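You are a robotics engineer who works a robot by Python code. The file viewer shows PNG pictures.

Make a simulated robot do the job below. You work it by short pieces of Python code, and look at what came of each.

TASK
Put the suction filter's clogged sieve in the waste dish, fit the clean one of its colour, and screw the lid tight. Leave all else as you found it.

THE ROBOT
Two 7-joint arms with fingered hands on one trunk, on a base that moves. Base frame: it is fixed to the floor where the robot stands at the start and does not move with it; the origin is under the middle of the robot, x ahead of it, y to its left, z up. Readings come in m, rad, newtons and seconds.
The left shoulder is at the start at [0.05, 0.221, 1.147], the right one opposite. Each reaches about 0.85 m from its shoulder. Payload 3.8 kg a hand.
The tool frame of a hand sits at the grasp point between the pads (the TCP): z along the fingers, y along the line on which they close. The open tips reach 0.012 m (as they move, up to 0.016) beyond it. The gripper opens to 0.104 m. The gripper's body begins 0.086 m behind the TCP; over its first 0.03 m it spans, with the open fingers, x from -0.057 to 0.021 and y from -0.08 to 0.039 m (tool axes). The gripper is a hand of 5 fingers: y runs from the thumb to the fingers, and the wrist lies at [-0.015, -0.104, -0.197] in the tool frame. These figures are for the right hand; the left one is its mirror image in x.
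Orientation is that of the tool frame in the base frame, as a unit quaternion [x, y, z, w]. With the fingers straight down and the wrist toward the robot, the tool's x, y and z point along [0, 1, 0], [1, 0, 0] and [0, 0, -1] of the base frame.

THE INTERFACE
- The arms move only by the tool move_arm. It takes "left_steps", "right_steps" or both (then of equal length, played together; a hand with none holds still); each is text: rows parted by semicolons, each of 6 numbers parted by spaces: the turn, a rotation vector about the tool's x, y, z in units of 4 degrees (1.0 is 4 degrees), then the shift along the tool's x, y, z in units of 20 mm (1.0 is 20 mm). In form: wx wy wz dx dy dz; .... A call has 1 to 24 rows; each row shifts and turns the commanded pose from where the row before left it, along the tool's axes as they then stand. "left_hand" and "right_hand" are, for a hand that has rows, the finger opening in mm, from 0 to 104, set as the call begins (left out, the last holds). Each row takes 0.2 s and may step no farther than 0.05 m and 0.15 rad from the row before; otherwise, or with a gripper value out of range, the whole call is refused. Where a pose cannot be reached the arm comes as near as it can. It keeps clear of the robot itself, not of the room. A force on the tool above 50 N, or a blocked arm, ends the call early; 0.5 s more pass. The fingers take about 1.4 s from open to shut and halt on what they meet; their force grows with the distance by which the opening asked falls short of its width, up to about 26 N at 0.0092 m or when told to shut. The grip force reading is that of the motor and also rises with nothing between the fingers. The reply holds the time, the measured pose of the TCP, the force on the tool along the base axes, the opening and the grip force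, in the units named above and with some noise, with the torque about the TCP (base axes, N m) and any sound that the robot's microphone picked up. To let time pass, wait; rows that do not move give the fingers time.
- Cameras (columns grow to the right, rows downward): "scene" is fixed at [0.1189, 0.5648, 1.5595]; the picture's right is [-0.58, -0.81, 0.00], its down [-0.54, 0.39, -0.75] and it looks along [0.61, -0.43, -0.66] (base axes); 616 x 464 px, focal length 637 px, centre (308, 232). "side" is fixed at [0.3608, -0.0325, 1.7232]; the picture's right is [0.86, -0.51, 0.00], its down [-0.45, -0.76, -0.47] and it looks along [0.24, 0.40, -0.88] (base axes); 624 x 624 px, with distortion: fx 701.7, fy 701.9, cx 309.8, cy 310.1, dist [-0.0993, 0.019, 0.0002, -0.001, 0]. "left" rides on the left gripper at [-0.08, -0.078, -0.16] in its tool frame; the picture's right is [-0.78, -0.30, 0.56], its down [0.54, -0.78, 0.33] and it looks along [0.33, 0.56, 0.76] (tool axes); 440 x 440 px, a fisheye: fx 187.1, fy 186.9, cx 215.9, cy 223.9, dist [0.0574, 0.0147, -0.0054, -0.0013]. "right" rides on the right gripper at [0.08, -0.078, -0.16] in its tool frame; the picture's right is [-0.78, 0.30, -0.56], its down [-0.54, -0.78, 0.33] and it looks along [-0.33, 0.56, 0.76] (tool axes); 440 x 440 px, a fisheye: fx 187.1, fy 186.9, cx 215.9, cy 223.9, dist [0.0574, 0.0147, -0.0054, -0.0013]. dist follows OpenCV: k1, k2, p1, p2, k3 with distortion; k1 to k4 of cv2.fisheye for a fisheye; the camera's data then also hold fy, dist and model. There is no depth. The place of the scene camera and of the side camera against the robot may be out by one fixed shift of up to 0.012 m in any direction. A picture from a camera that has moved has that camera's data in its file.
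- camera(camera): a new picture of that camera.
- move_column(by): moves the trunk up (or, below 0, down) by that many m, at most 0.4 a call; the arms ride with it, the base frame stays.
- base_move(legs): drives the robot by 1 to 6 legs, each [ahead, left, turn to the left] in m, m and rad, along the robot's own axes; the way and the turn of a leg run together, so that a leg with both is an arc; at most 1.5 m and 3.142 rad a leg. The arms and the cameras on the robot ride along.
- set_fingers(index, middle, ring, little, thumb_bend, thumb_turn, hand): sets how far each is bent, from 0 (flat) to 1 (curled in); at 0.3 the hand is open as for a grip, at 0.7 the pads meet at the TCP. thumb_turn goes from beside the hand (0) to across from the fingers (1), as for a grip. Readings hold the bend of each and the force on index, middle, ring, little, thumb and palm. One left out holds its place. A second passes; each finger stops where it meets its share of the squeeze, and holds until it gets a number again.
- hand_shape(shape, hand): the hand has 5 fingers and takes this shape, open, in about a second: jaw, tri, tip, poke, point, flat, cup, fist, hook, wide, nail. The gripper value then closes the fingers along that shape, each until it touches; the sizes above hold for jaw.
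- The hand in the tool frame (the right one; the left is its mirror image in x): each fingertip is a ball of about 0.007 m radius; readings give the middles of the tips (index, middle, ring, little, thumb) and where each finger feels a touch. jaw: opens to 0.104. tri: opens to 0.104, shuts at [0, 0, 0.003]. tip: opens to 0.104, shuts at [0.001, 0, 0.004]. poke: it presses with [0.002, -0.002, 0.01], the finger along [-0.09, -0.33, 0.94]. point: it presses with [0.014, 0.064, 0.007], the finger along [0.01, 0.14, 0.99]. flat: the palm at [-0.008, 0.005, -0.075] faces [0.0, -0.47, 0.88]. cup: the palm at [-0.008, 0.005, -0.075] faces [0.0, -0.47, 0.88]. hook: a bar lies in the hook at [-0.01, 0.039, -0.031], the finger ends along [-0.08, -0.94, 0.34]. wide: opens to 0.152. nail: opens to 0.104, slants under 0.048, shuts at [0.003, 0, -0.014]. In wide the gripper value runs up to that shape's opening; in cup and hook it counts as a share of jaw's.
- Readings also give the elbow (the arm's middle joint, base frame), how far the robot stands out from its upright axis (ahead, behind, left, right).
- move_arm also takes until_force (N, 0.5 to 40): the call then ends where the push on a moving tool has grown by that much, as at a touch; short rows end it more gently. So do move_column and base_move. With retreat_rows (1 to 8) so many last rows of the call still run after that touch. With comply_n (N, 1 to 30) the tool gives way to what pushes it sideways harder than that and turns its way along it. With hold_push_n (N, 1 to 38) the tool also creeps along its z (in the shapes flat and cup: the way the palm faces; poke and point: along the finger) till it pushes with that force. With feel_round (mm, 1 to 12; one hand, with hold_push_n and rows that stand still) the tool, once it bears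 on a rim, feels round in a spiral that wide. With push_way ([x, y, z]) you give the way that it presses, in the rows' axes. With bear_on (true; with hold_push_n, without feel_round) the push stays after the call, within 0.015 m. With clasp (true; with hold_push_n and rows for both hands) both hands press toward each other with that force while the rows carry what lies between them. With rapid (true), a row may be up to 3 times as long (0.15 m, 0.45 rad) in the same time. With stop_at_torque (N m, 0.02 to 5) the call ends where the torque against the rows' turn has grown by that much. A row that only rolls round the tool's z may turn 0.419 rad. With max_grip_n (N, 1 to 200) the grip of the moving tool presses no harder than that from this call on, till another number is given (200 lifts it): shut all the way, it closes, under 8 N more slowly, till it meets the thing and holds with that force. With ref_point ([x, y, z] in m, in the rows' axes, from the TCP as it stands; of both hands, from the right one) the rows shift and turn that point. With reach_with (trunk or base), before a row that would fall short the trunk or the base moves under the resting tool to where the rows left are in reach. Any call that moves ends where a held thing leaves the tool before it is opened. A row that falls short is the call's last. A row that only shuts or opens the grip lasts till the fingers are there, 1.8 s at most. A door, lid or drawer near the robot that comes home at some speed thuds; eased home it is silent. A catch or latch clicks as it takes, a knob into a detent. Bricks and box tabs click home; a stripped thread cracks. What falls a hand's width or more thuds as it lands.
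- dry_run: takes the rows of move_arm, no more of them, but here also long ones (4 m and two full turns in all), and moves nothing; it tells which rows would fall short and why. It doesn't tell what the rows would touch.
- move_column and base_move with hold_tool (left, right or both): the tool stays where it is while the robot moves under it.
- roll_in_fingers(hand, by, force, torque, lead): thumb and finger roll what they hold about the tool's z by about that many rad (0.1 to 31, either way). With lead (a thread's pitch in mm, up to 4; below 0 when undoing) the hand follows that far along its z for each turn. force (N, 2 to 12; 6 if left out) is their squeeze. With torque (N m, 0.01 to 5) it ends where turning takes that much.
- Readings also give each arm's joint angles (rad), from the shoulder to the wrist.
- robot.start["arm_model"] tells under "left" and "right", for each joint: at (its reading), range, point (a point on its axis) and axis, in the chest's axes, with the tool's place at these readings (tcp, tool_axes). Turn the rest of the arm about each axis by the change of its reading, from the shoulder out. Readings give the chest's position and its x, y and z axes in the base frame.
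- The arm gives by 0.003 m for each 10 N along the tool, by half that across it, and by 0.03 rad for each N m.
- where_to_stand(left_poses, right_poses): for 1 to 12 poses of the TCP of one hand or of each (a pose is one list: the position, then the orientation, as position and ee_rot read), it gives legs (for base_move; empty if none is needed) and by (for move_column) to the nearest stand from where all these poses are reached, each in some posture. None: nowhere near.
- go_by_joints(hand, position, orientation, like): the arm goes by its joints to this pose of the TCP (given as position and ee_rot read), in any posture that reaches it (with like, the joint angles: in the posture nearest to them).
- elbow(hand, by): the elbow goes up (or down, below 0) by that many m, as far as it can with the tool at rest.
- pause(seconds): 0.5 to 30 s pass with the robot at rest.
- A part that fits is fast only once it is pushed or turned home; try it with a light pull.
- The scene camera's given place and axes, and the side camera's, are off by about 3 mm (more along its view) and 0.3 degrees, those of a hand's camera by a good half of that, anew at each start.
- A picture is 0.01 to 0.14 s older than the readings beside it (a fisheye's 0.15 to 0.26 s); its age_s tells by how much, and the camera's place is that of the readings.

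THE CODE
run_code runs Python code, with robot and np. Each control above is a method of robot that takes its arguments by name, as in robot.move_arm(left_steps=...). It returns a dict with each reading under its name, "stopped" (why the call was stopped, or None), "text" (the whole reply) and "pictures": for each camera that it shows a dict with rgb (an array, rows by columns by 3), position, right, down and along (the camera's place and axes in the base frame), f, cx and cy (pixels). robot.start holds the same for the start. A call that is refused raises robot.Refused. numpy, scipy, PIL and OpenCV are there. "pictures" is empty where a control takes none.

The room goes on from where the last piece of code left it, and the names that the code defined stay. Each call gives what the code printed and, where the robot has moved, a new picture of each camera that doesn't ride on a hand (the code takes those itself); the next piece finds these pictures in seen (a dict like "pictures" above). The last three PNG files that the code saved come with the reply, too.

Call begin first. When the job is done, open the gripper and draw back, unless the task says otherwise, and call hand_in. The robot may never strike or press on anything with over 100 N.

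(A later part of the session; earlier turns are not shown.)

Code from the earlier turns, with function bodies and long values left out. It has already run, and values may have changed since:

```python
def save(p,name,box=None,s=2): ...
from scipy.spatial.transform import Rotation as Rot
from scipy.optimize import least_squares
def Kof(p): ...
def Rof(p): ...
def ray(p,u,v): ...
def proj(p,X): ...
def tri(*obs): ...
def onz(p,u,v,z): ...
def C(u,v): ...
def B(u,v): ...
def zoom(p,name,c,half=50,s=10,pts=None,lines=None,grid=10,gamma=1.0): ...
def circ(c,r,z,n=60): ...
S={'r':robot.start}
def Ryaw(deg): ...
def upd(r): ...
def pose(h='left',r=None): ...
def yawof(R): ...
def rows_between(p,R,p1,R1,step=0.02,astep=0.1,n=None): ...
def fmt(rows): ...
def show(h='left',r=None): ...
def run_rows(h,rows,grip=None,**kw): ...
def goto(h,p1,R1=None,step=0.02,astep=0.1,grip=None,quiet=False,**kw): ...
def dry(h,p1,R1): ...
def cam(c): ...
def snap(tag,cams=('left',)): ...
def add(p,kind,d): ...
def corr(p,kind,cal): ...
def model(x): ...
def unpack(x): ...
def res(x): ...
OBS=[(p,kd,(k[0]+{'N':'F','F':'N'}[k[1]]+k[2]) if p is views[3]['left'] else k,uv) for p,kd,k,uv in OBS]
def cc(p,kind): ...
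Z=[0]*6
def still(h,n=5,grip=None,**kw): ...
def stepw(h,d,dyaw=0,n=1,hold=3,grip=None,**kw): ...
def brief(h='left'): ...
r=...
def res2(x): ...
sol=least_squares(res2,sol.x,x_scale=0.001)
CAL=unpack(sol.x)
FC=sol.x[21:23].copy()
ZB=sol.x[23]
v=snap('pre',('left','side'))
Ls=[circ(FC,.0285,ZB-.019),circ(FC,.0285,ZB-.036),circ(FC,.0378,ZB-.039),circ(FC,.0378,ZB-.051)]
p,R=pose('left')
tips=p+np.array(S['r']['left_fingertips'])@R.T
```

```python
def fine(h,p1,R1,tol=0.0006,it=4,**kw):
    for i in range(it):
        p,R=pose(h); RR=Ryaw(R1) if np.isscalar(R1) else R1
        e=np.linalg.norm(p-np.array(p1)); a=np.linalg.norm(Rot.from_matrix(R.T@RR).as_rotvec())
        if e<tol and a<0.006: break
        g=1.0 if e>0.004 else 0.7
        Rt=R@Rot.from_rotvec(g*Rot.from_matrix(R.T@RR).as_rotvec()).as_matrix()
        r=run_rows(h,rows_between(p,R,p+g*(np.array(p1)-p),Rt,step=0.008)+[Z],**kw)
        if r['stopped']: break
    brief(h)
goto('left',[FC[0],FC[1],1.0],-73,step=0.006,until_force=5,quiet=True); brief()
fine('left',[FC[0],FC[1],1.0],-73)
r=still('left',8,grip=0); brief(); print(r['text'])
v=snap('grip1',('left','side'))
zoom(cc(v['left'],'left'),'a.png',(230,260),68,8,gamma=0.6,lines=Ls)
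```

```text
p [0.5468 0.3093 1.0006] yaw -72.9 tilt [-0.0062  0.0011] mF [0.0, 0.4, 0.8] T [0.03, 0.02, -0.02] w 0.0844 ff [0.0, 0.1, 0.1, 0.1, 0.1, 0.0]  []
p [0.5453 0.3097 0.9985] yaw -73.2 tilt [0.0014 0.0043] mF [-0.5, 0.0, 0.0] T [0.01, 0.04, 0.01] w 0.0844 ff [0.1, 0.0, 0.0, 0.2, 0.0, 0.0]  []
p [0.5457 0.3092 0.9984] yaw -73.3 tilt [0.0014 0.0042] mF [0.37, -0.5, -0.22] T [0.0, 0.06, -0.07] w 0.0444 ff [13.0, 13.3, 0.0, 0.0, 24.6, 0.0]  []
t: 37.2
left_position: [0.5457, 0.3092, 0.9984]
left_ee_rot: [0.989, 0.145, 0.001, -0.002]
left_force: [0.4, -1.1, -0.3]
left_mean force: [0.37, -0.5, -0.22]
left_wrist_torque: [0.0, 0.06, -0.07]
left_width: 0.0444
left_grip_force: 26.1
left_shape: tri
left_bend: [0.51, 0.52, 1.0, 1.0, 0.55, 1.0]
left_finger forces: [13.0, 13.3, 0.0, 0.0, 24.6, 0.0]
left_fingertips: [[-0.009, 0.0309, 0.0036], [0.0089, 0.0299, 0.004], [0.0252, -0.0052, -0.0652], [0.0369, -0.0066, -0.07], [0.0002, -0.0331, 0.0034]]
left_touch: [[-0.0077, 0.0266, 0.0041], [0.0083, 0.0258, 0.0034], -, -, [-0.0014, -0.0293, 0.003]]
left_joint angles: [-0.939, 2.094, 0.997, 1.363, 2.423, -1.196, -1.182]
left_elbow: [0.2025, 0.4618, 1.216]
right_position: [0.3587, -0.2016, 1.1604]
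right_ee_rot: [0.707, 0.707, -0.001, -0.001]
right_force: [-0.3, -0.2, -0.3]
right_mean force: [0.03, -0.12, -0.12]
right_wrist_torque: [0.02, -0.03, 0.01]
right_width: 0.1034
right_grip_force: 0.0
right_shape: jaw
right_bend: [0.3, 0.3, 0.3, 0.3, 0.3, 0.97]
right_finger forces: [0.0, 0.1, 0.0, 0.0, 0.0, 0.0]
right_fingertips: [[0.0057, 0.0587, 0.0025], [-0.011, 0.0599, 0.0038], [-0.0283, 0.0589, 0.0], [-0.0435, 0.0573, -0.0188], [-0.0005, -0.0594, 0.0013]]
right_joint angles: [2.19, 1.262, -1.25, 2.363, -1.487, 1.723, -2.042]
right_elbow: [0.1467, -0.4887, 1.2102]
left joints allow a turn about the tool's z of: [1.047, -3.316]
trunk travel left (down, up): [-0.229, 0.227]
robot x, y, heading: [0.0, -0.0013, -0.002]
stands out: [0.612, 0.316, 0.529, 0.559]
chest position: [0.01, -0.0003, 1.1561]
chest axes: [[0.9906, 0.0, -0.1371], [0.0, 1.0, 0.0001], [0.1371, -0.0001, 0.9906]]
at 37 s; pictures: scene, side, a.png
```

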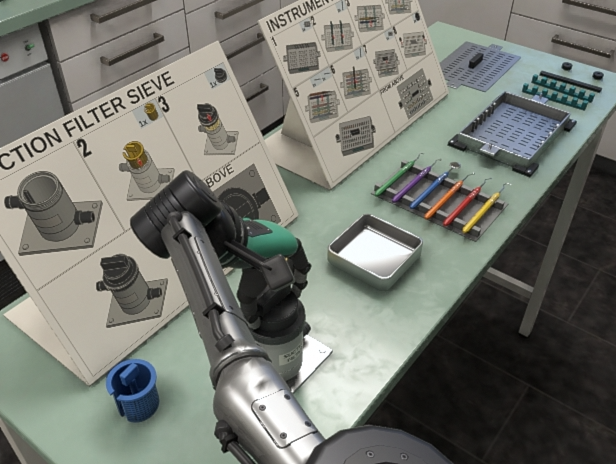

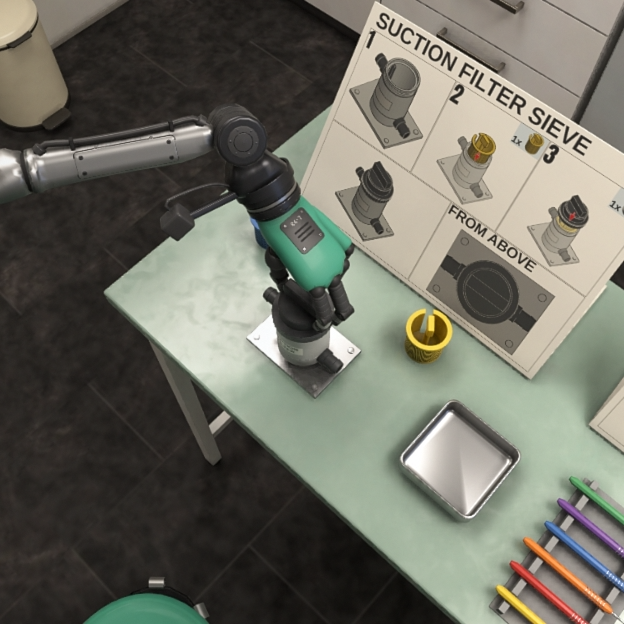

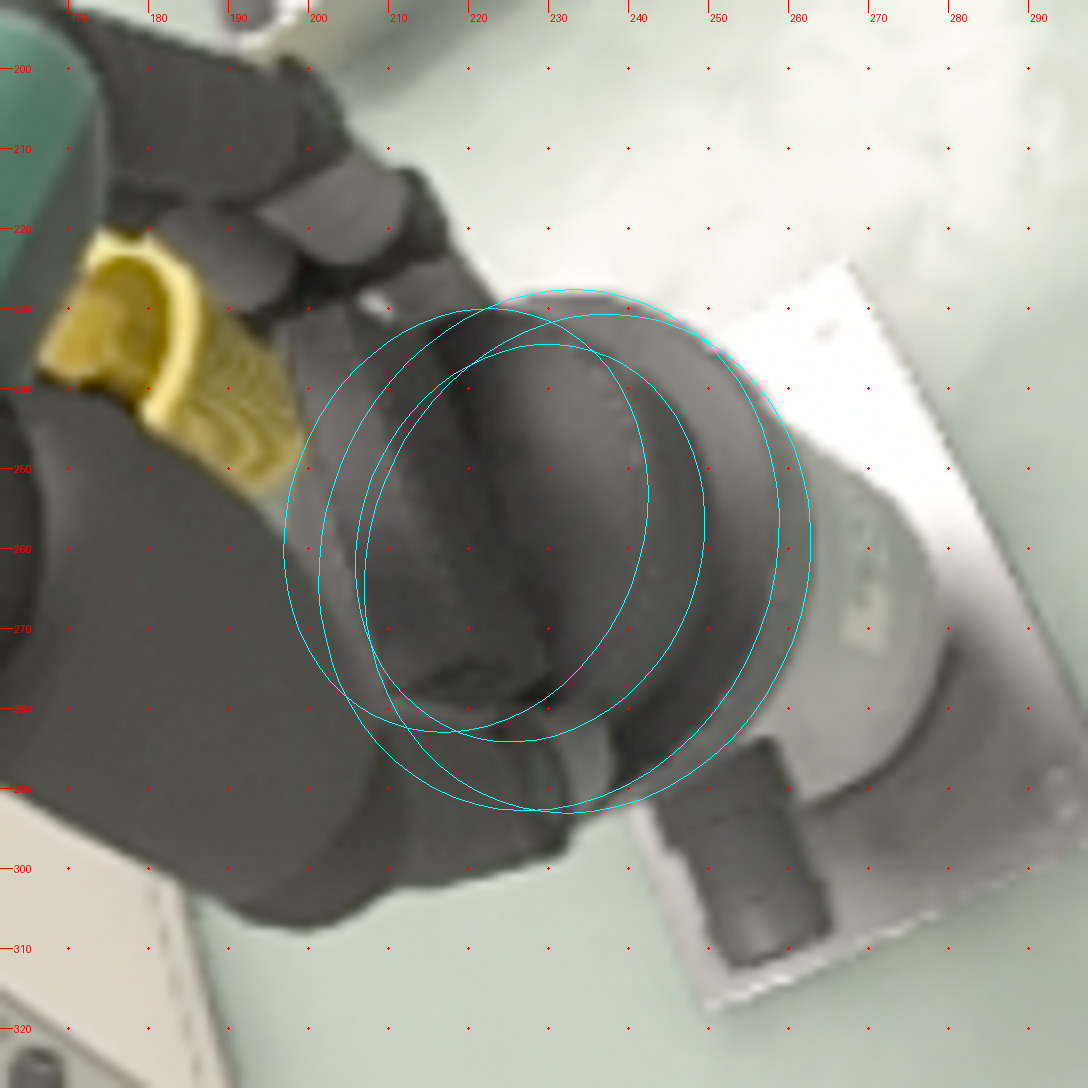

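```python
def turn(deg,per=2.0,lead=0.0,hold=2,**kw):
    # deg>0: counter-clockwise seen from above; lead in mm per turn (rises when ccw)
    n=max(1,int(np.ceil(abs(deg)/per))); d=deg/n
    rows=[[0,0,-d/4,0,0,-(lead*d/360)/20]]*n+[Z]*hold
    r=run_rows('left',rows,**kw); brief(); return r
for i in range(5):
    r=turn(4,per=1.0,stop_at_torque=2.0)
    if r['stopped']: break
print(r['text'][-600:]); print(r['left_fingertips'],r.get('left_touch'))
v=snap('t1',('left','side'))
zoom(cc(v['left'],'left'),'a.png',(230,260),68,8,gamma=0.6)
zoom(cc(v['side'],'side'),'b.png',(303,330),68,8,gamma=0.6)
```

```text
p [0.5447 0.3091 0.9999] yaw -69.7 tilt [-0.0004  0.002 ] mF [-0.36, -0.17, 1.14] T [0.03, 0.03, -0.34] w 0.043 ff [12.9, 13.0, 0.1, 0.0, 26.5, 0.0]  []
p [0.5452 0.3093 1.    ] yaw -65.6 tilt [0.0015 0.0024] mF [2.71, 1.72, 1.45] T [0.0, 0.0, -0.35] w 0.043 ff [13.5, 13.1, 0.0, 0.0, 27.0, 0.0]  []
p [0.5468 0.3099 0.9987] yaw -61.8 tilt [0.0068 0.0058] mF [5.95, 0.94, 0.71] T [0.03, 0.03, -0.23] w 0.0433 ff [14.4, 13.0, 0.0, 0.1, 25.3, 0.0]  []
p [0.5462 0.3103 1.    ] yaw -57.4 tilt [0.0027 0.005 ] mF [3.53, 0.93, 0.74] T [0.02, -0.01, -0.19] w 0.0432 ff [13.6, 14.0, 0.1, 0.1, 26.1, 0.0]  []
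p [0.5459 0.3103 1.    ] yaw -53.5 tilt [0.007  0.0044] mF [3.22, 1.08, 1.12] T [0.02, -0.02, -0.15] w 0.0432 ff [13.6, 14.8, 0.1, 0.0, 25.8, 0.1]  []
0, 0.1, 0.0]
right_fingertips: [[0.0057, 0.0587, 0.0025], [-0.011, 0.0599, 0.0038], [-0.0283, 0.0589, 0.0], [-0.0435, 0.0573, -0.0188], [-0.0005, -0.0594, 0.0013]]
right_joint angles: [2.19, 1.262, -1.25, 2.363, -1.487, 1.723, -2.042]
right_elbow: [0.1467, -0.4887, 1.2102]
left joints allow a turn about the tool's z of: [1.396, -2.967]
trunk travel left (down, up): [-0.229, 0.227]
robot x, y, heading: [0.0, -0.0013, -0.002]
stands out: [0.609, 0.316, 0.548, 0.559]
chest position: [0.011, -0.0012, 1.1553]
chest axes: [[0.9905, -0.0001, -0.1375], [0.0001, 1.0, -0.0001], [0.1375, 0.0001, 0.9905]]
[[-0.0077, 0.0308, 0.0047], [0.0093, 0.03, 0.0043], [0.0251, -0.0045, -0.065], [0.037, -0.0051, -0.0719], [-0.0011, -0.0326, 0.0036]] [[-0.0077, 0.0273, 0.0049], [0.0072, 0.027, 0.0041], None, None, [-0.0017, -0.0291, 0.0033]]
at 44 s; pictures: scene, side, a.png, b.png
```

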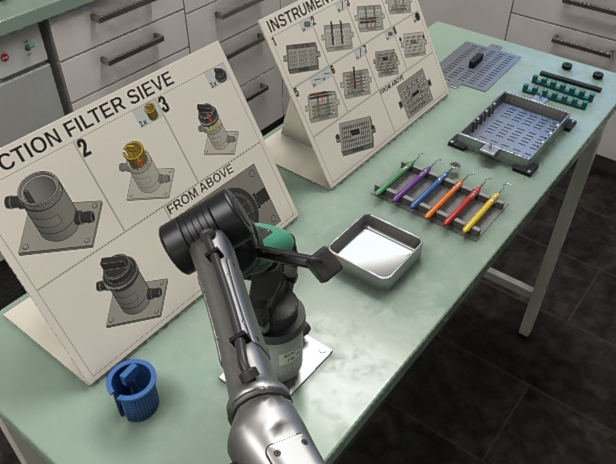

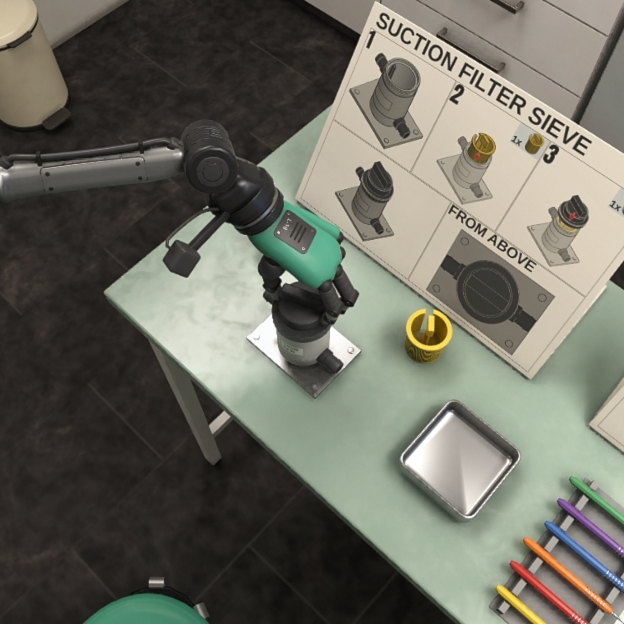

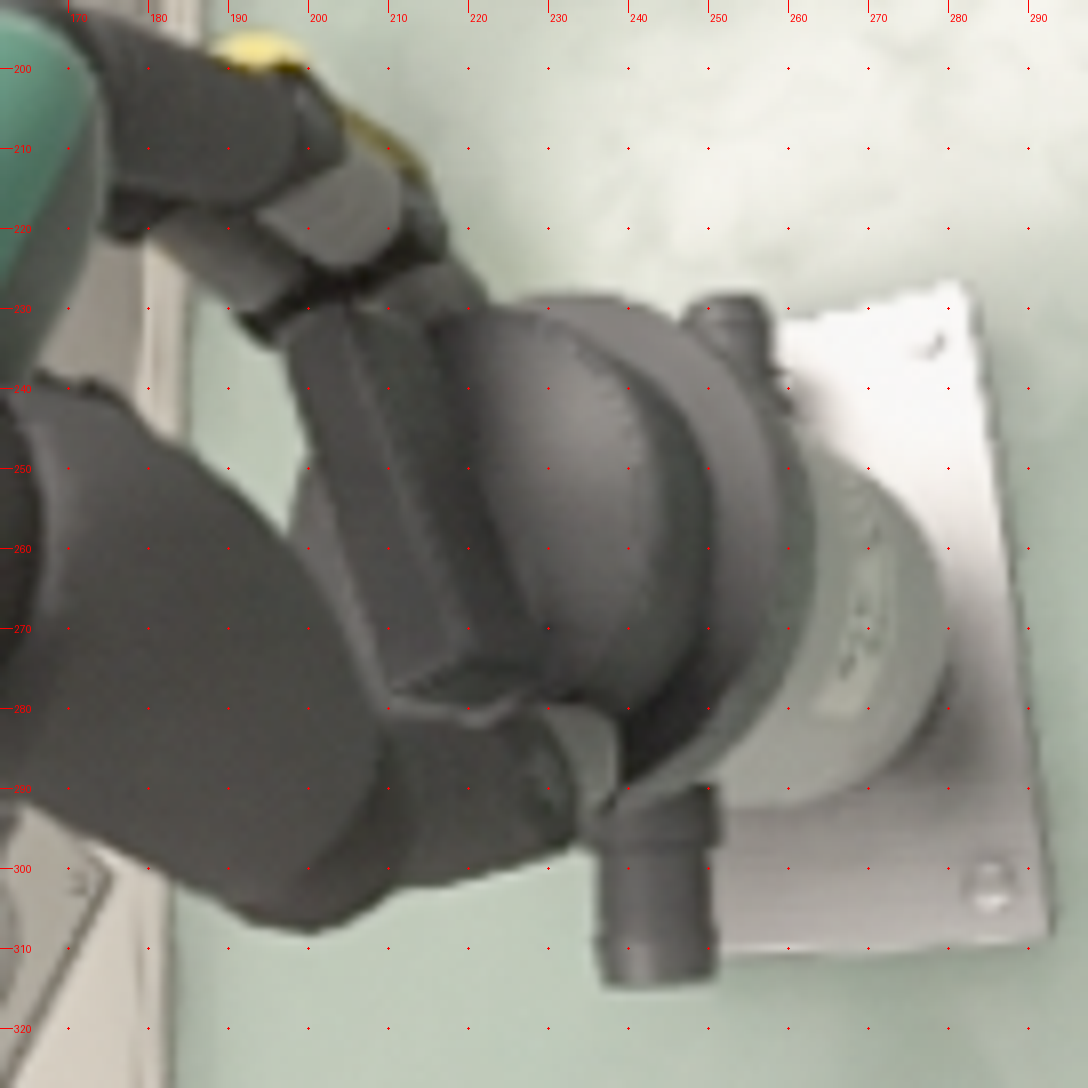

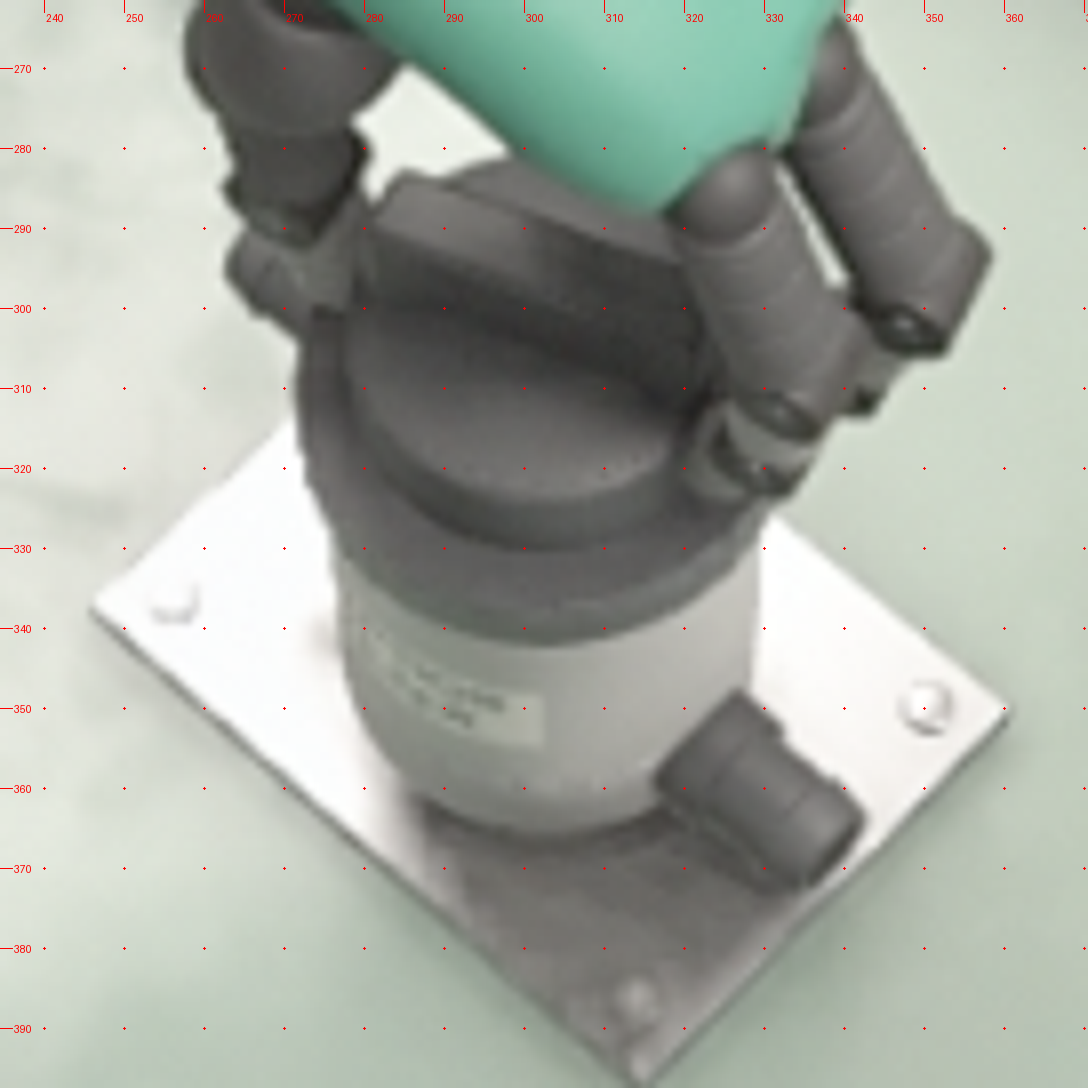

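```python
def turn_f(deg,fz=0.0,lead=3.0,per=4.0,kxy=0.00012,kz=0.0002,hold=3,**kw):
    r=S['r']; F=np.array(r.get('left_mean force',r['left_force'])); p,R=pose('left')
    d=np.array([F[0]*kxy,F[1]*kxy,(F[2]-fz)*kz+lead*deg/360/1000]); d=np.clip(d,-0.002,0.002)
    n=max(1,int(np.ceil(abs(deg)/per))); rows=[];Rc=R.copy()
    for i in range(n):
        w=np.array([0,0,-np.radians(deg/n)]); rows.append(np.r_[np.degrees(w)/4,Rc.T@(d/n)/0.02]); Rc=Rc@Rot.from_rotvec(w).as_matrix()
    r=run_rows('left',rows+[Z]*hold,**kw); brief(); return r
still('left',3); brief()
for i in range(8):
    r=turn_f(20,fz=-1.0,stop_at_torque=1.0)
    if r['stopped'] or np.linalg.norm(r.get('left_mean force',[0]))>15: break
print(r['left_joint angles'],r['left_elbow'],[ (k,r[k]) for k in r if 'allow' in k])
v=snap('t2',('left','side'))
zoom(cc(v['left'],'left'),'a.png',(230,260),68,8,gamma=0.6)
```

```text
p [0.5459 0.3103 1.0001] yaw -53.5 tilt [0.007  0.0044] mF [3.67, 0.6, 1.03] T [0.01, 0.02, -0.18] w 0.0432 ff [13.7, 14.8, 0.1, 0.0, 25.8, 0.0]  []
p [0.5457 0.3112 0.9991] yaw -33.4 tilt [0.0018 0.0009] mF [1.24, 2.65, 1.42] T [0.0, 0.04, -0.01] w 0.043 ff [13.0, 13.6, 0.0, 0.0, 25.7, 0.0]  []
p [0.5452 0.3116 0.9994] yaw -13.2 tilt [-0.0009  0.0044] mF [-1.52, 1.66, 0.07] T [-0.03, 0.03, -0.02] w 0.0425 ff [12.7, 12.7, 0.0, 0.0, 26.2, 0.0]  []
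p [0.5454 0.3111 0.9993] yaw 6.7 tilt [0.0027 0.003 ] mF [-2.98, 1.49, 0.04] T [0.03, 0.03, -0.03] w 0.0424 ff [12.4, 13.0, 0.0, 0.1, 26.2, 0.1]  []
p [0.5441 0.3105 1.    ] yaw 27.0 tilt [0.0038 0.0024] mF [-1.68, 3.19, 0.12] T [0.02, -0.01, -0.06] w 0.042 ff [13.5, 13.1, 0.1, 0.0, 25.6, 0.0]  []
p [0.5427 0.3111 1.0002] yaw 46.8 tilt [-0.0011  0.0026] mF [-2.95, 1.83, -1.77] T [0.03, -0.01, -0.05] w 0.042 ff [13.5, 12.8, 0.0, 0.1, 25.8, 0.0]  []
p [0.5423 0.3112 0.9995] yaw 66.7 tilt [-0.0003  0.0082] mF [-2.82, 0.71, -0.51] T [0.0, 0.02, -0.02] w 0.0422 ff [12.8, 13.4, 0.1, 0.0, 25.1, 0.0]  []
p [0.542  0.3107 0.9996] yaw 87.0 tilt [-0.0018  0.006 ] mF [-4.37, -0.49, -0.39] T [0.03, 0.05, -0.07] w 0.0422 ff [12.8, 13.3, 0.1, 0.1, 25.8, 0.1]  []
p [0.5419 0.3092 1.0001] yaw 106.7 tilt [-0.0065  0.0031] mF [-5.66, -2.67, -2.27] T [0.01, -0.03, -0.05] w 0.0422 ff [12.7, 13.1, 0.0, 0.1, 25.8, 0.0]  []
[-0.89, 2.564, 0.866, 1.403, 1.691, -1.82, 2.456] [0.276, 0.3593, 1.2704] [("left joints allow a turn about the tool's z of", [4.189, -0.175])]
at 58 s; pictures: scene, side, a.png
```

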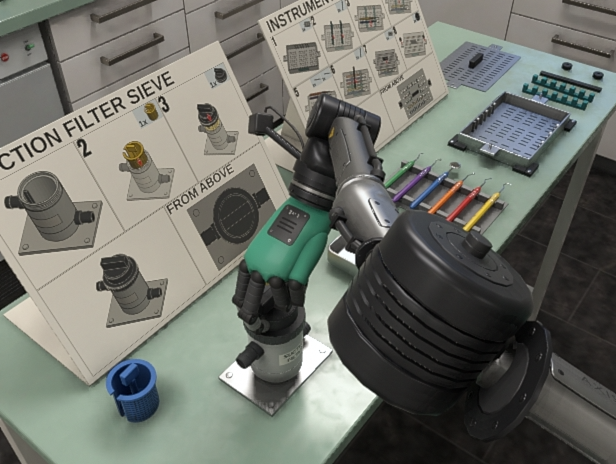

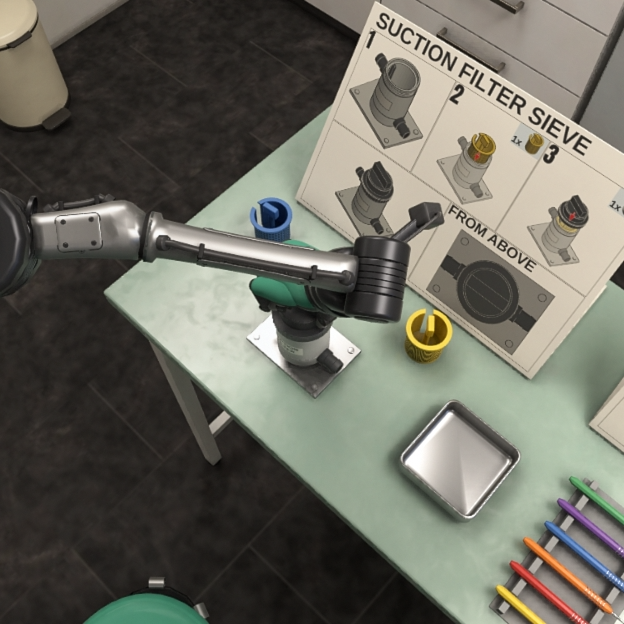

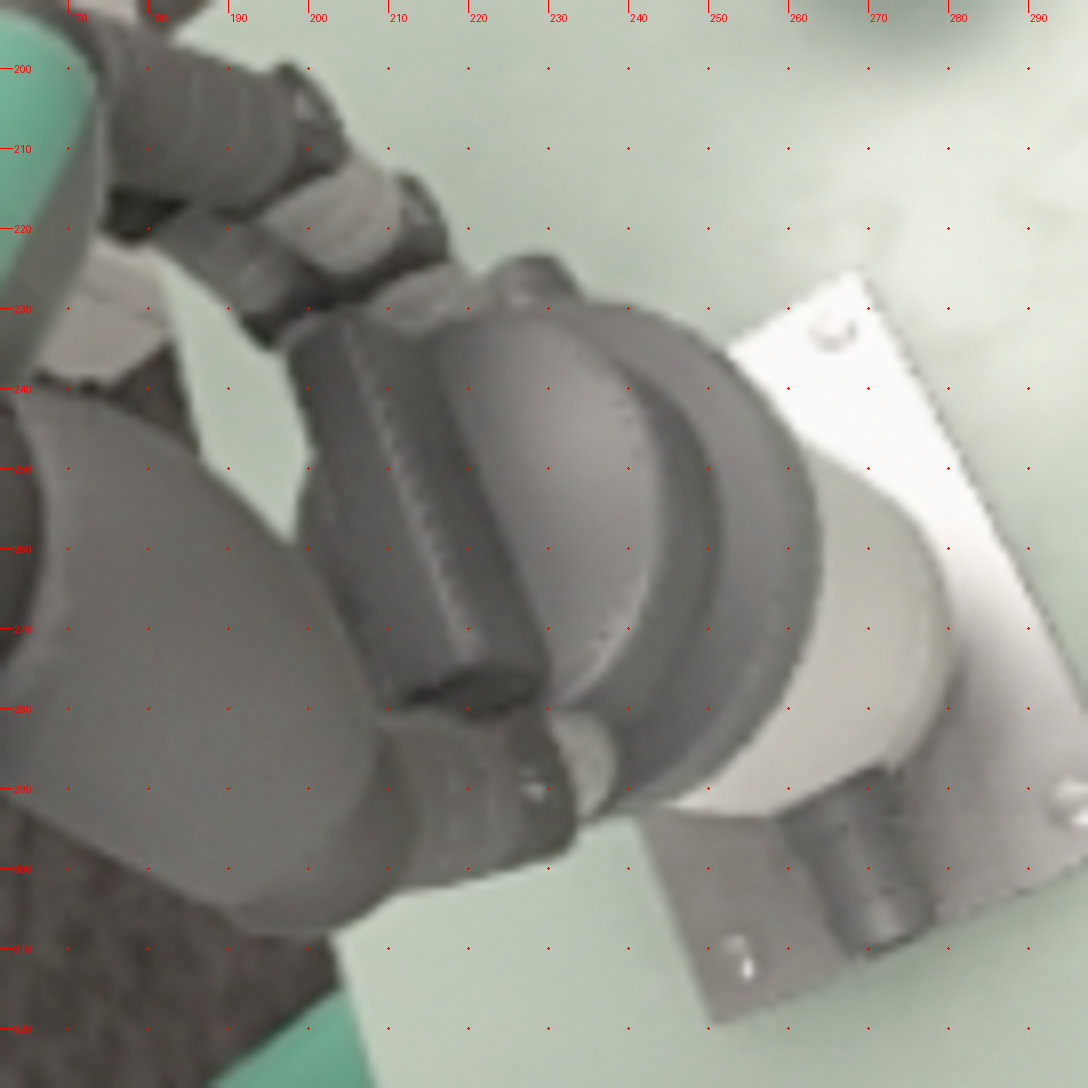

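```python
def goyaw(p1,y1,astep=0.12,**kw):
    # go by yaw difference explicitly (no wrap)
    p,R=pose('left'); y0=yawof(R); k=max(1,int(np.ceil(abs(y1-y0)/90))); rows=[]; pa,Ra=p,R
    for i in range(1,k+1):
        pb=p+(np.array(p1)-p)*i/k; Rb=Ryaw(y0+(y1-y0)*i/k); rows+=rows_between(pa,Ra,pb,Rb,astep=astep); pa,Ra=pb,Rb
    r=run_rows('left',rows,**kw); brief(); return r
still('left',5,grip=84); brief()
goto('left',[FC[0],FC[1],1.008],106,quiet=True)
goyaw([FC[0],FC[1],1.008],-73)
fine('left',[FC[0],FC[1],1.0015],-73,tol=0.0009)
r=still('left',8,grip=0); brief(); print(r['left_fingertips'],r.get('left_touch'))
v=snap('grip2',('left','side'))
zoom(cc(v['left'],'left'),'a.png',(230,260),68,8,gamma=0.6,lines=Ls)
```

```text
p [0.5406 0.3095 0.9996] yaw 106.9 tilt [-0.0029  0.0056] mF [-0.33, 0.12, 0.3] T [-0.02, 0.02, 0.02] w 0.0845 ff [0.0, 0.0, 0.1, 0.0, 0.0, 0.0]  []
p [0.5443 0.309  1.0069] yaw -73.1 tilt [ 0.0006 -0.004 ] mF [0.0, -0.1, 1.1] T [0.01, -0.01, 0.02] w 0.0845 ff [0.0, 0.0, 0.0, 0.0, 0.0, 0.2]  []
p [0.5454 0.3098 1.0012] yaw -73.0 tilt [ 0.0006 -0.004 ] mF [-0.9, 0.4, -0.5] T [-0.01, 0.01, -0.01] w 0.0845 ff [0.1, 0.0, 0.0, 0.1, 0.0, 0.0]  []
p [0.5455 0.3098 1.0008] yaw -73.0 tilt [ 0.0003 -0.002 ] mF [-0.15, -0.26, 0.0] T [0.0, 0.04, -0.01] w 0.0434 ff [13.8, 12.9, 0.0, 0.0, 25.7, 0.0]  []
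[[-0.0095, 0.0312, 0.0037], [0.0101, 0.0294, 0.0035], [0.0253, -0.0038, -0.0662], [0.0374, -0.006, -0.0706], [-0.0001, -0.033, 0.0031]] [[-0.0082, 0.0273, 0.0033], [0.0081, 0.0264, 0.0035], None, None, [-0.001, -0.0289, 0.0022]]
at 72 s; pictures: scene, side, a.png
```

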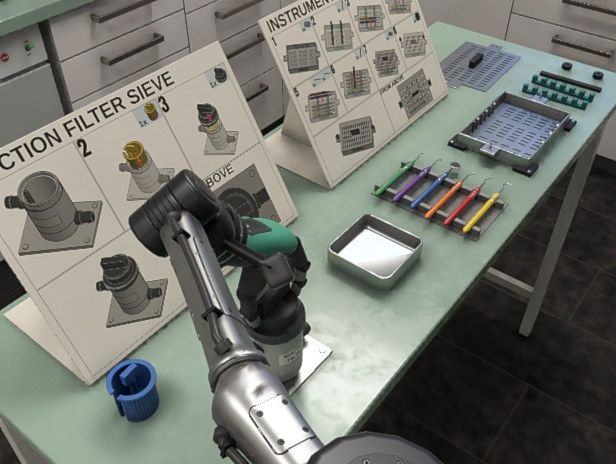

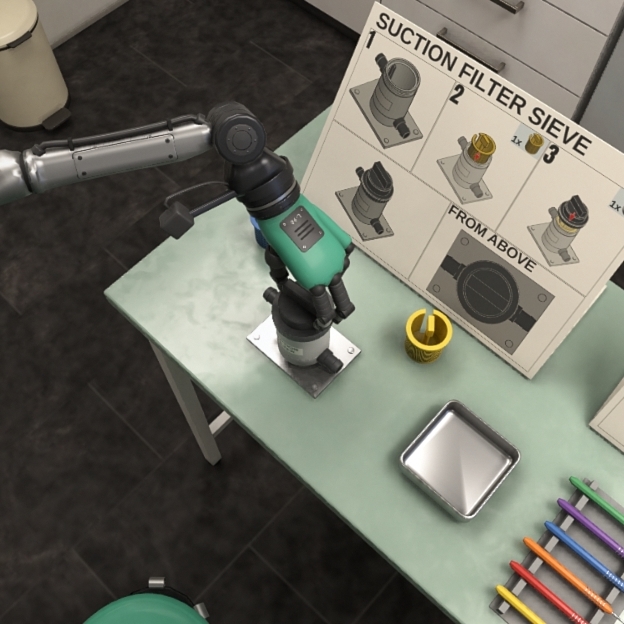

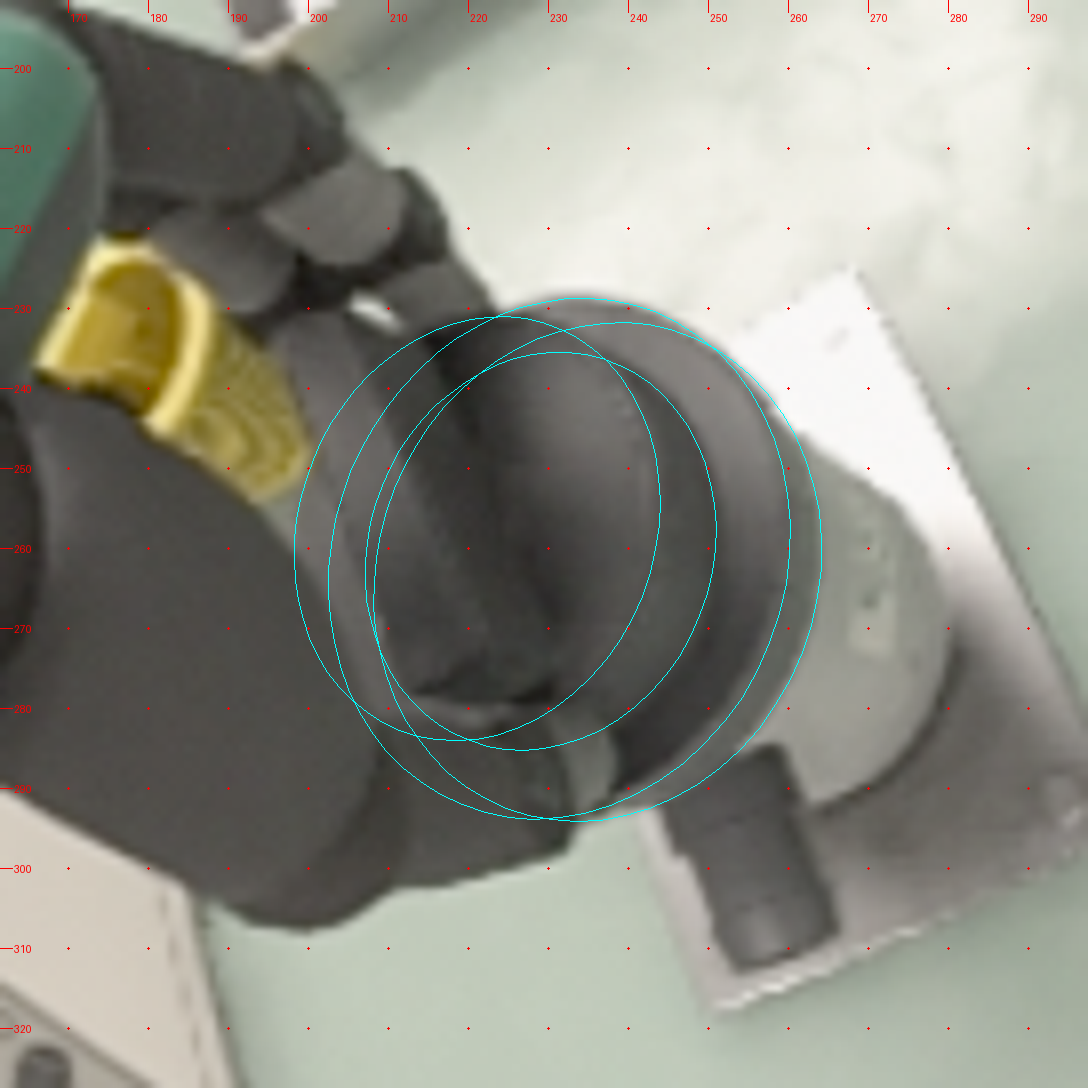

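```python
z0=pose('left')[0][2]
for i in range(9):
    r=turn_f(20,fz=-4.0,stop_at_torque=1.0)
    if r['stopped'] or np.linalg.norm(r.get('left_mean force',[0]))>15 or pose('left')[0][2]>z0+0.005: break
print(r['left_fingertips'],r.get('left_touch'))
v=snap('t3',('left','side','scene'))
zoom(cc(v['left'],'left'),'a.png',(230,260),68,8,gamma=0.6,lines=Ls)
```

```text
p [0.5463 0.3106 1.0022] yaw -52.6 tilt [-0.0038 -0.0013] mF [-0.84, 1.12, -3.63] T [0.01, 0.02, -0.05] w 0.0429 ff [13.2, 12.5, 0.0, 0.0, 26.5, 0.1]  []
p [0.5463 0.3108 1.0025] yaw -32.9 tilt [ 0.001  -0.0018] mF [-1.26, 1.61, -3.2] T [0.0, -0.02, -0.09] w 0.042 ff [13.2, 12.6, 0.0, 0.0, 26.5, 0.0]  []
p [0.5456 0.3116 1.0023] yaw -12.6 tilt [-0.0016 -0.0013] mF [-2.57, 3.04, -2.38] T [0.04, -0.02, -0.07] w 0.0422 ff [12.5, 12.1, 0.0, 0.0, 26.8, 0.0]  []
p [0.5461 0.3114 1.0024] yaw 7.5 tilt [ 0.0015 -0.0013] mF [-3.13, 2.82, -4.36] T [0.01, 0.0, -0.04] w 0.0422 ff [12.7, 12.9, 0.0, 0.0, 26.8, 0.1]  []
p [0.5439 0.3113 1.0029] yaw 27.2 tilt [-0.0007  0.0028] mF [-5.32, 3.13, -1.88] T [0.02, -0.03, -0.07] w 0.0417 ff [12.7, 12.0, 0.0, 0.0, 27.1, 0.1]  []
p [0.5437 0.3124 1.0049] yaw 47.2 tilt [-0.0004  0.0045] mF [-3.83, 3.17, -4.07] T [0.02, 0.01, -0.02] w 0.0416 ff [13.7, 12.4, 0.0, 0.1, 25.8, 0.0]  []
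p [0.5421 0.311  1.0021] yaw 67.4 tilt [-0.0043 -0.0012] mF [-4.28, 2.22, -2.84] T [0.12, 0.0, -0.07] w 0.0418 ff [13.8, 12.9, 0.1, 0.0, 25.7, 0.1]  []
p [0.5423 0.3106 1.0039] yaw 86.9 tilt [-0.006   0.0002] mF [-6.53, 0.68, -2.79] T [0.05, 0.04, -0.06] w 0.0418 ff [14.1, 12.5, 0.0, 0.0, 25.3, 0.0]  []
p [0.5421 0.3108 1.0032] yaw 107.1 tilt [-0.0079 -0.0012] mF [-5.59, -0.75, -3.47] T [0.04, 0.04, -0.03] w 0.0418 ff [14.1, 13.1, 0.1, 0.0, 25.1, 0.0]  []
[[-0.009, 0.0295, 0.0036], [0.0086, 0.0291, 0.0036], [0.0253, -0.0038, -0.0662], [0.0374, -0.006, -0.0706], [-0.0011, -0.0338, 0.0028]] [[-0.008, 0.0267, 0.0029], [0.0076, 0.0246, 0.0039], None, None, [-0.0019, -0.0303, 0.002]]
at 88 s; pictures: scene, side, a.png
```

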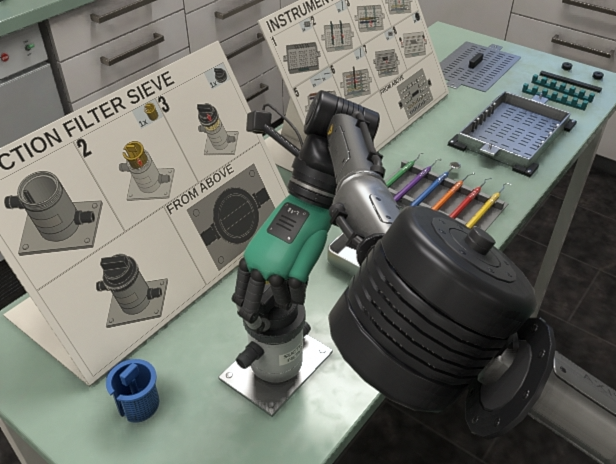

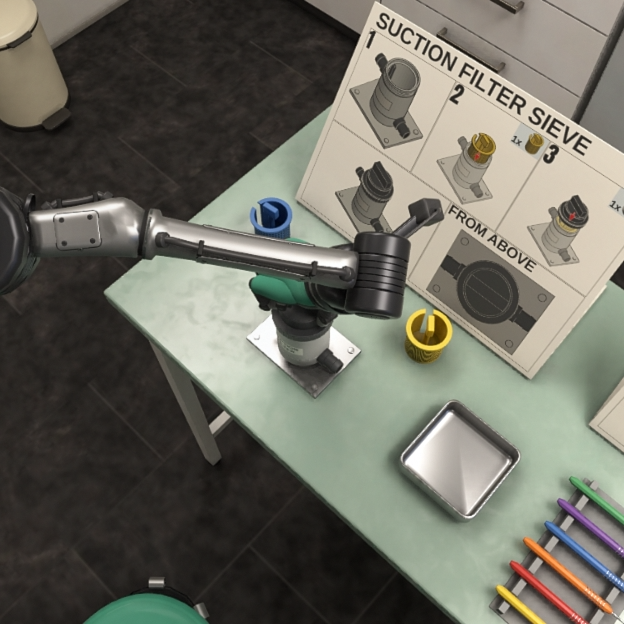

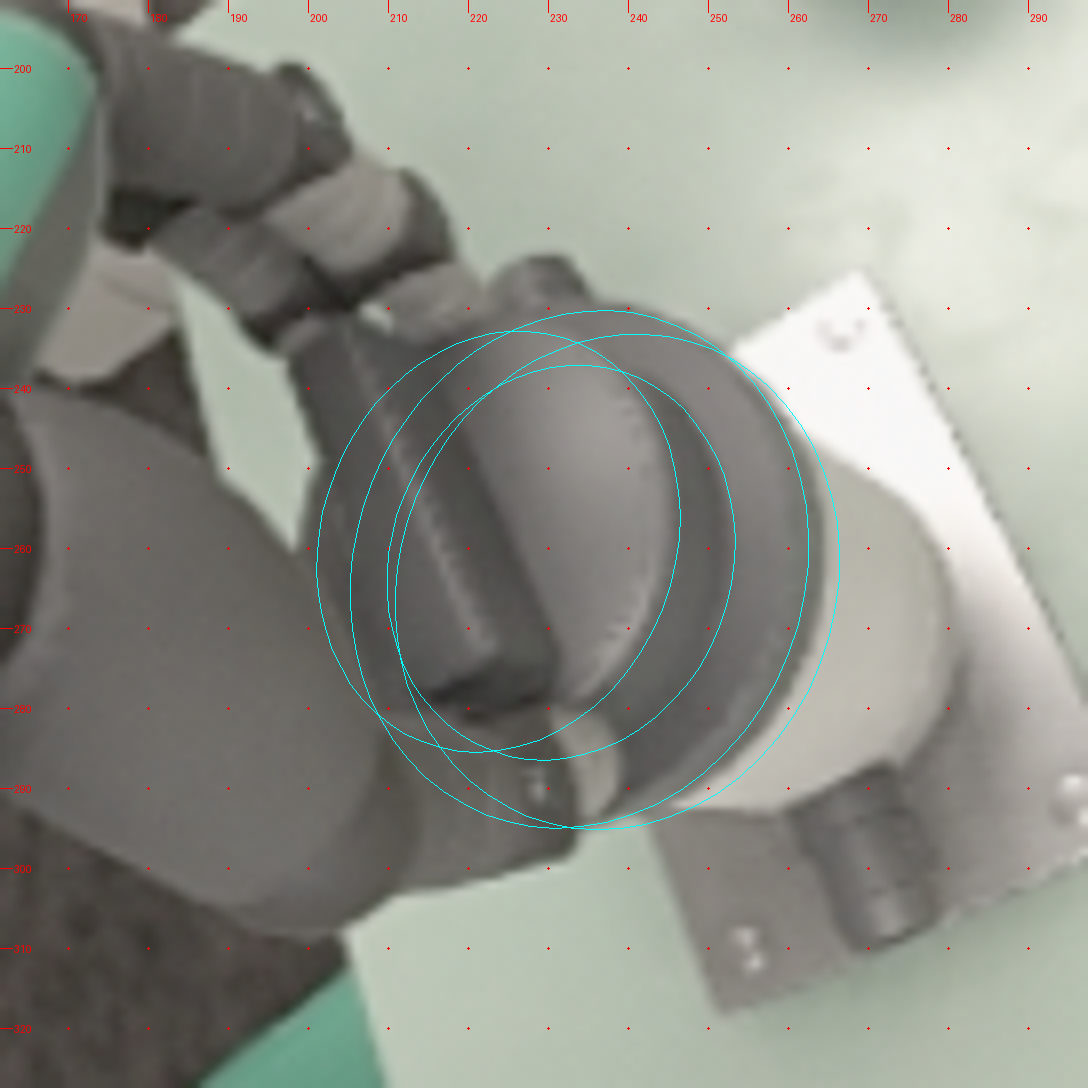

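```python
FC2=np.array([0.5440,0.3098])
still('left',5,grip=84); brief()
goto('left',[FC2[0],FC2[1],1.010],106,quiet=True)
goyaw([FC2[0],FC2[1],1.010],-73)
fine('left',[FC2[0],FC2[1],1.0025],-73,tol=0.0009)
r=still('left',8,grip=0); brief(); print(r['left_fingertips'],r.get('left_touch'))
v=snap('grip3',('left','side'))
z0=pose('left')[0][2]
for i in range(9):
    r=turn_f(20,fz=-4.0,stop_at_torque=1.0)
    if r['stopped'] or np.linalg.norm(r.get('left_mean force',[0]))>15 or pose('left')[0][2]>z0+0.005: break
print(r['left_fingertips'],r.get('left_touch'))
v=snap('t4',('left','side','scene'))
zoom(cc(v['left'],'left'),'a.png',(230,260),68,8,gamma=0.6,lines=Ls)
```

```text
p [0.5419 0.3093 1.0032] yaw 107.2 tilt [-0.0079 -0.0012] mF [-0.21, 0.33, 0.58] T [0.01, 0.03, 0.03] w 0.0854 ff [0.1, 0.0, 0.0, 0.0, 0.1, 0.1]  []
p [0.5447 0.3083 1.0066] yaw -73.1 tilt [ 0.0003 -0.002 ] mF [0.0, 1.0, -0.6] T [0.01, 0.01, 0.02] w 0.0854 ff [0.0, 0.0, 0.1, 0.1, 0.1, 0.0]  []
p [0.544  0.3119 1.0004] yaw -72.9 tilt [-0.0012  0.0079] mF [-0.4, 0.7, 0.2] T [0.02, 0.0, -0.05] w 0.0854 ff [0.0, 0.1, 0.0, 0.1, 0.1, 0.0]  []
p [0.5443 0.3117 1.0006] yaw -73.0 tilt [-0.0012  0.0079] mF [0.65, -0.45, -0.07] T [0.01, -0.03, -0.05] w 0.0436 ff [13.4, 14.2, 0.0, 0.0, 25.6, 0.0]  []
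[[-0.0083, 0.0321, 0.0039], [0.0092, 0.0311, 0.0039], [0.0248, -0.0041, -0.0654], [0.0374, -0.0059, -0.0691], [-0.0002, -0.031, 0.0035]] [[-0.0087, 0.0276, 0.0042], [0.0077, 0.0266, 0.0042], None, None, [-0.0011, -0.0275, 0.0028]]
p [0.544  0.3117 1.0009] yaw -52.8 tilt [-0.0013  0.0038] mF [1.72, 1.43, -1.13] T [0.03, 0.02, -0.04] w 0.0433 ff [12.3, 13.8, 0.0, 0.0, 26.1, 0.0]  []
p [0.5446 0.3109 1.0024] yaw -32.9 tilt [0. 0.] mF [0.7, 1.3, -3.97] T [0.1, 0.07, -0.1] w 0.0425 ff [12.5, 13.3, 0.0, 0.1, 25.9, 0.0]  []
p [0.5442 0.311  1.0026] yaw -13.1 tilt [ 0.0028 -0.0003] mF [-0.68, 1.76, -4.59] T [0.05, 0.09, 0.01] w 0.0424 ff [12.2, 13.3, 0.0, 0.1, 25.7, 0.0]  []
p [0.5433 0.3106 1.0027] yaw 7.2 tilt [-0.0019  0.007 ] mF [-3.26, 0.41, -3.07] T [0.03, 0.04, -0.02] w 0.042 ff [11.9, 12.8, 0.0, 0.1, 27.2, 0.1]  []
p [0.5436 0.3111 1.0014] yaw 27.1 tilt [-0.003   0.0065] mF [-2.57, 0.4, -3.23] T [-0.03, 0.05, -0.04] w 0.042 ff [12.6, 12.3, 0.0, 0.0, 26.4, 0.1]  []
p [0.5432 0.3099 1.0023] yaw 47.4 tilt [-0.0041  0.0059] mF [-4.12, 0.52, -2.51] T [-0.03, 0.03, -0.07] w 0.042 ff [12.2, 13.3, 0.0, 0.0, 26.6, 0.0]  []
p [0.5422 0.3098 1.0028] yaw 67.3 tilt [-0.0071  0.0055] mF [-2.43, -0.42, -3.09] T [-0.05, 0.01, -0.01] w 0.042 ff [12.7, 12.9, 0.0, 0.0, 25.9, 0.0]  []
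p [0.5421 0.3093 1.0031] yaw 86.9 tilt [-0.0019  0.0041] mF [-3.33, -1.94, -4.83] T [-0.07, 0.0, -0.05] w 0.042 ff [12.1, 12.9, 0.1, 0.0, 26.3, 0.0]  []
p [0.5416 0.3076 1.0038] yaw 106.9 tilt [-0.0026  0.0037] mF [-0.36, -2.39, -7.59] T [-0.06, 0.01, -0.05] w 0.042 ff [12.2, 12.3, 0.1, 0.1, 25.9, 0.0]  []
[[-0.0083, 0.0312, 0.0043], [0.0092, 0.0302, 0.0051], [0.0248, -0.0041, -0.0654], [0.0374, -0.0059, -0.0691], [-0.0013, -0.0333, 0.0034]] [[-0.0074, 0.0276, 0.0041], [0.0081, 0.0259, 0.0041], None, None, [-0.0014, -0.0293, 0.0031]]
at 120 s; pictures: scene, side, a.png
```

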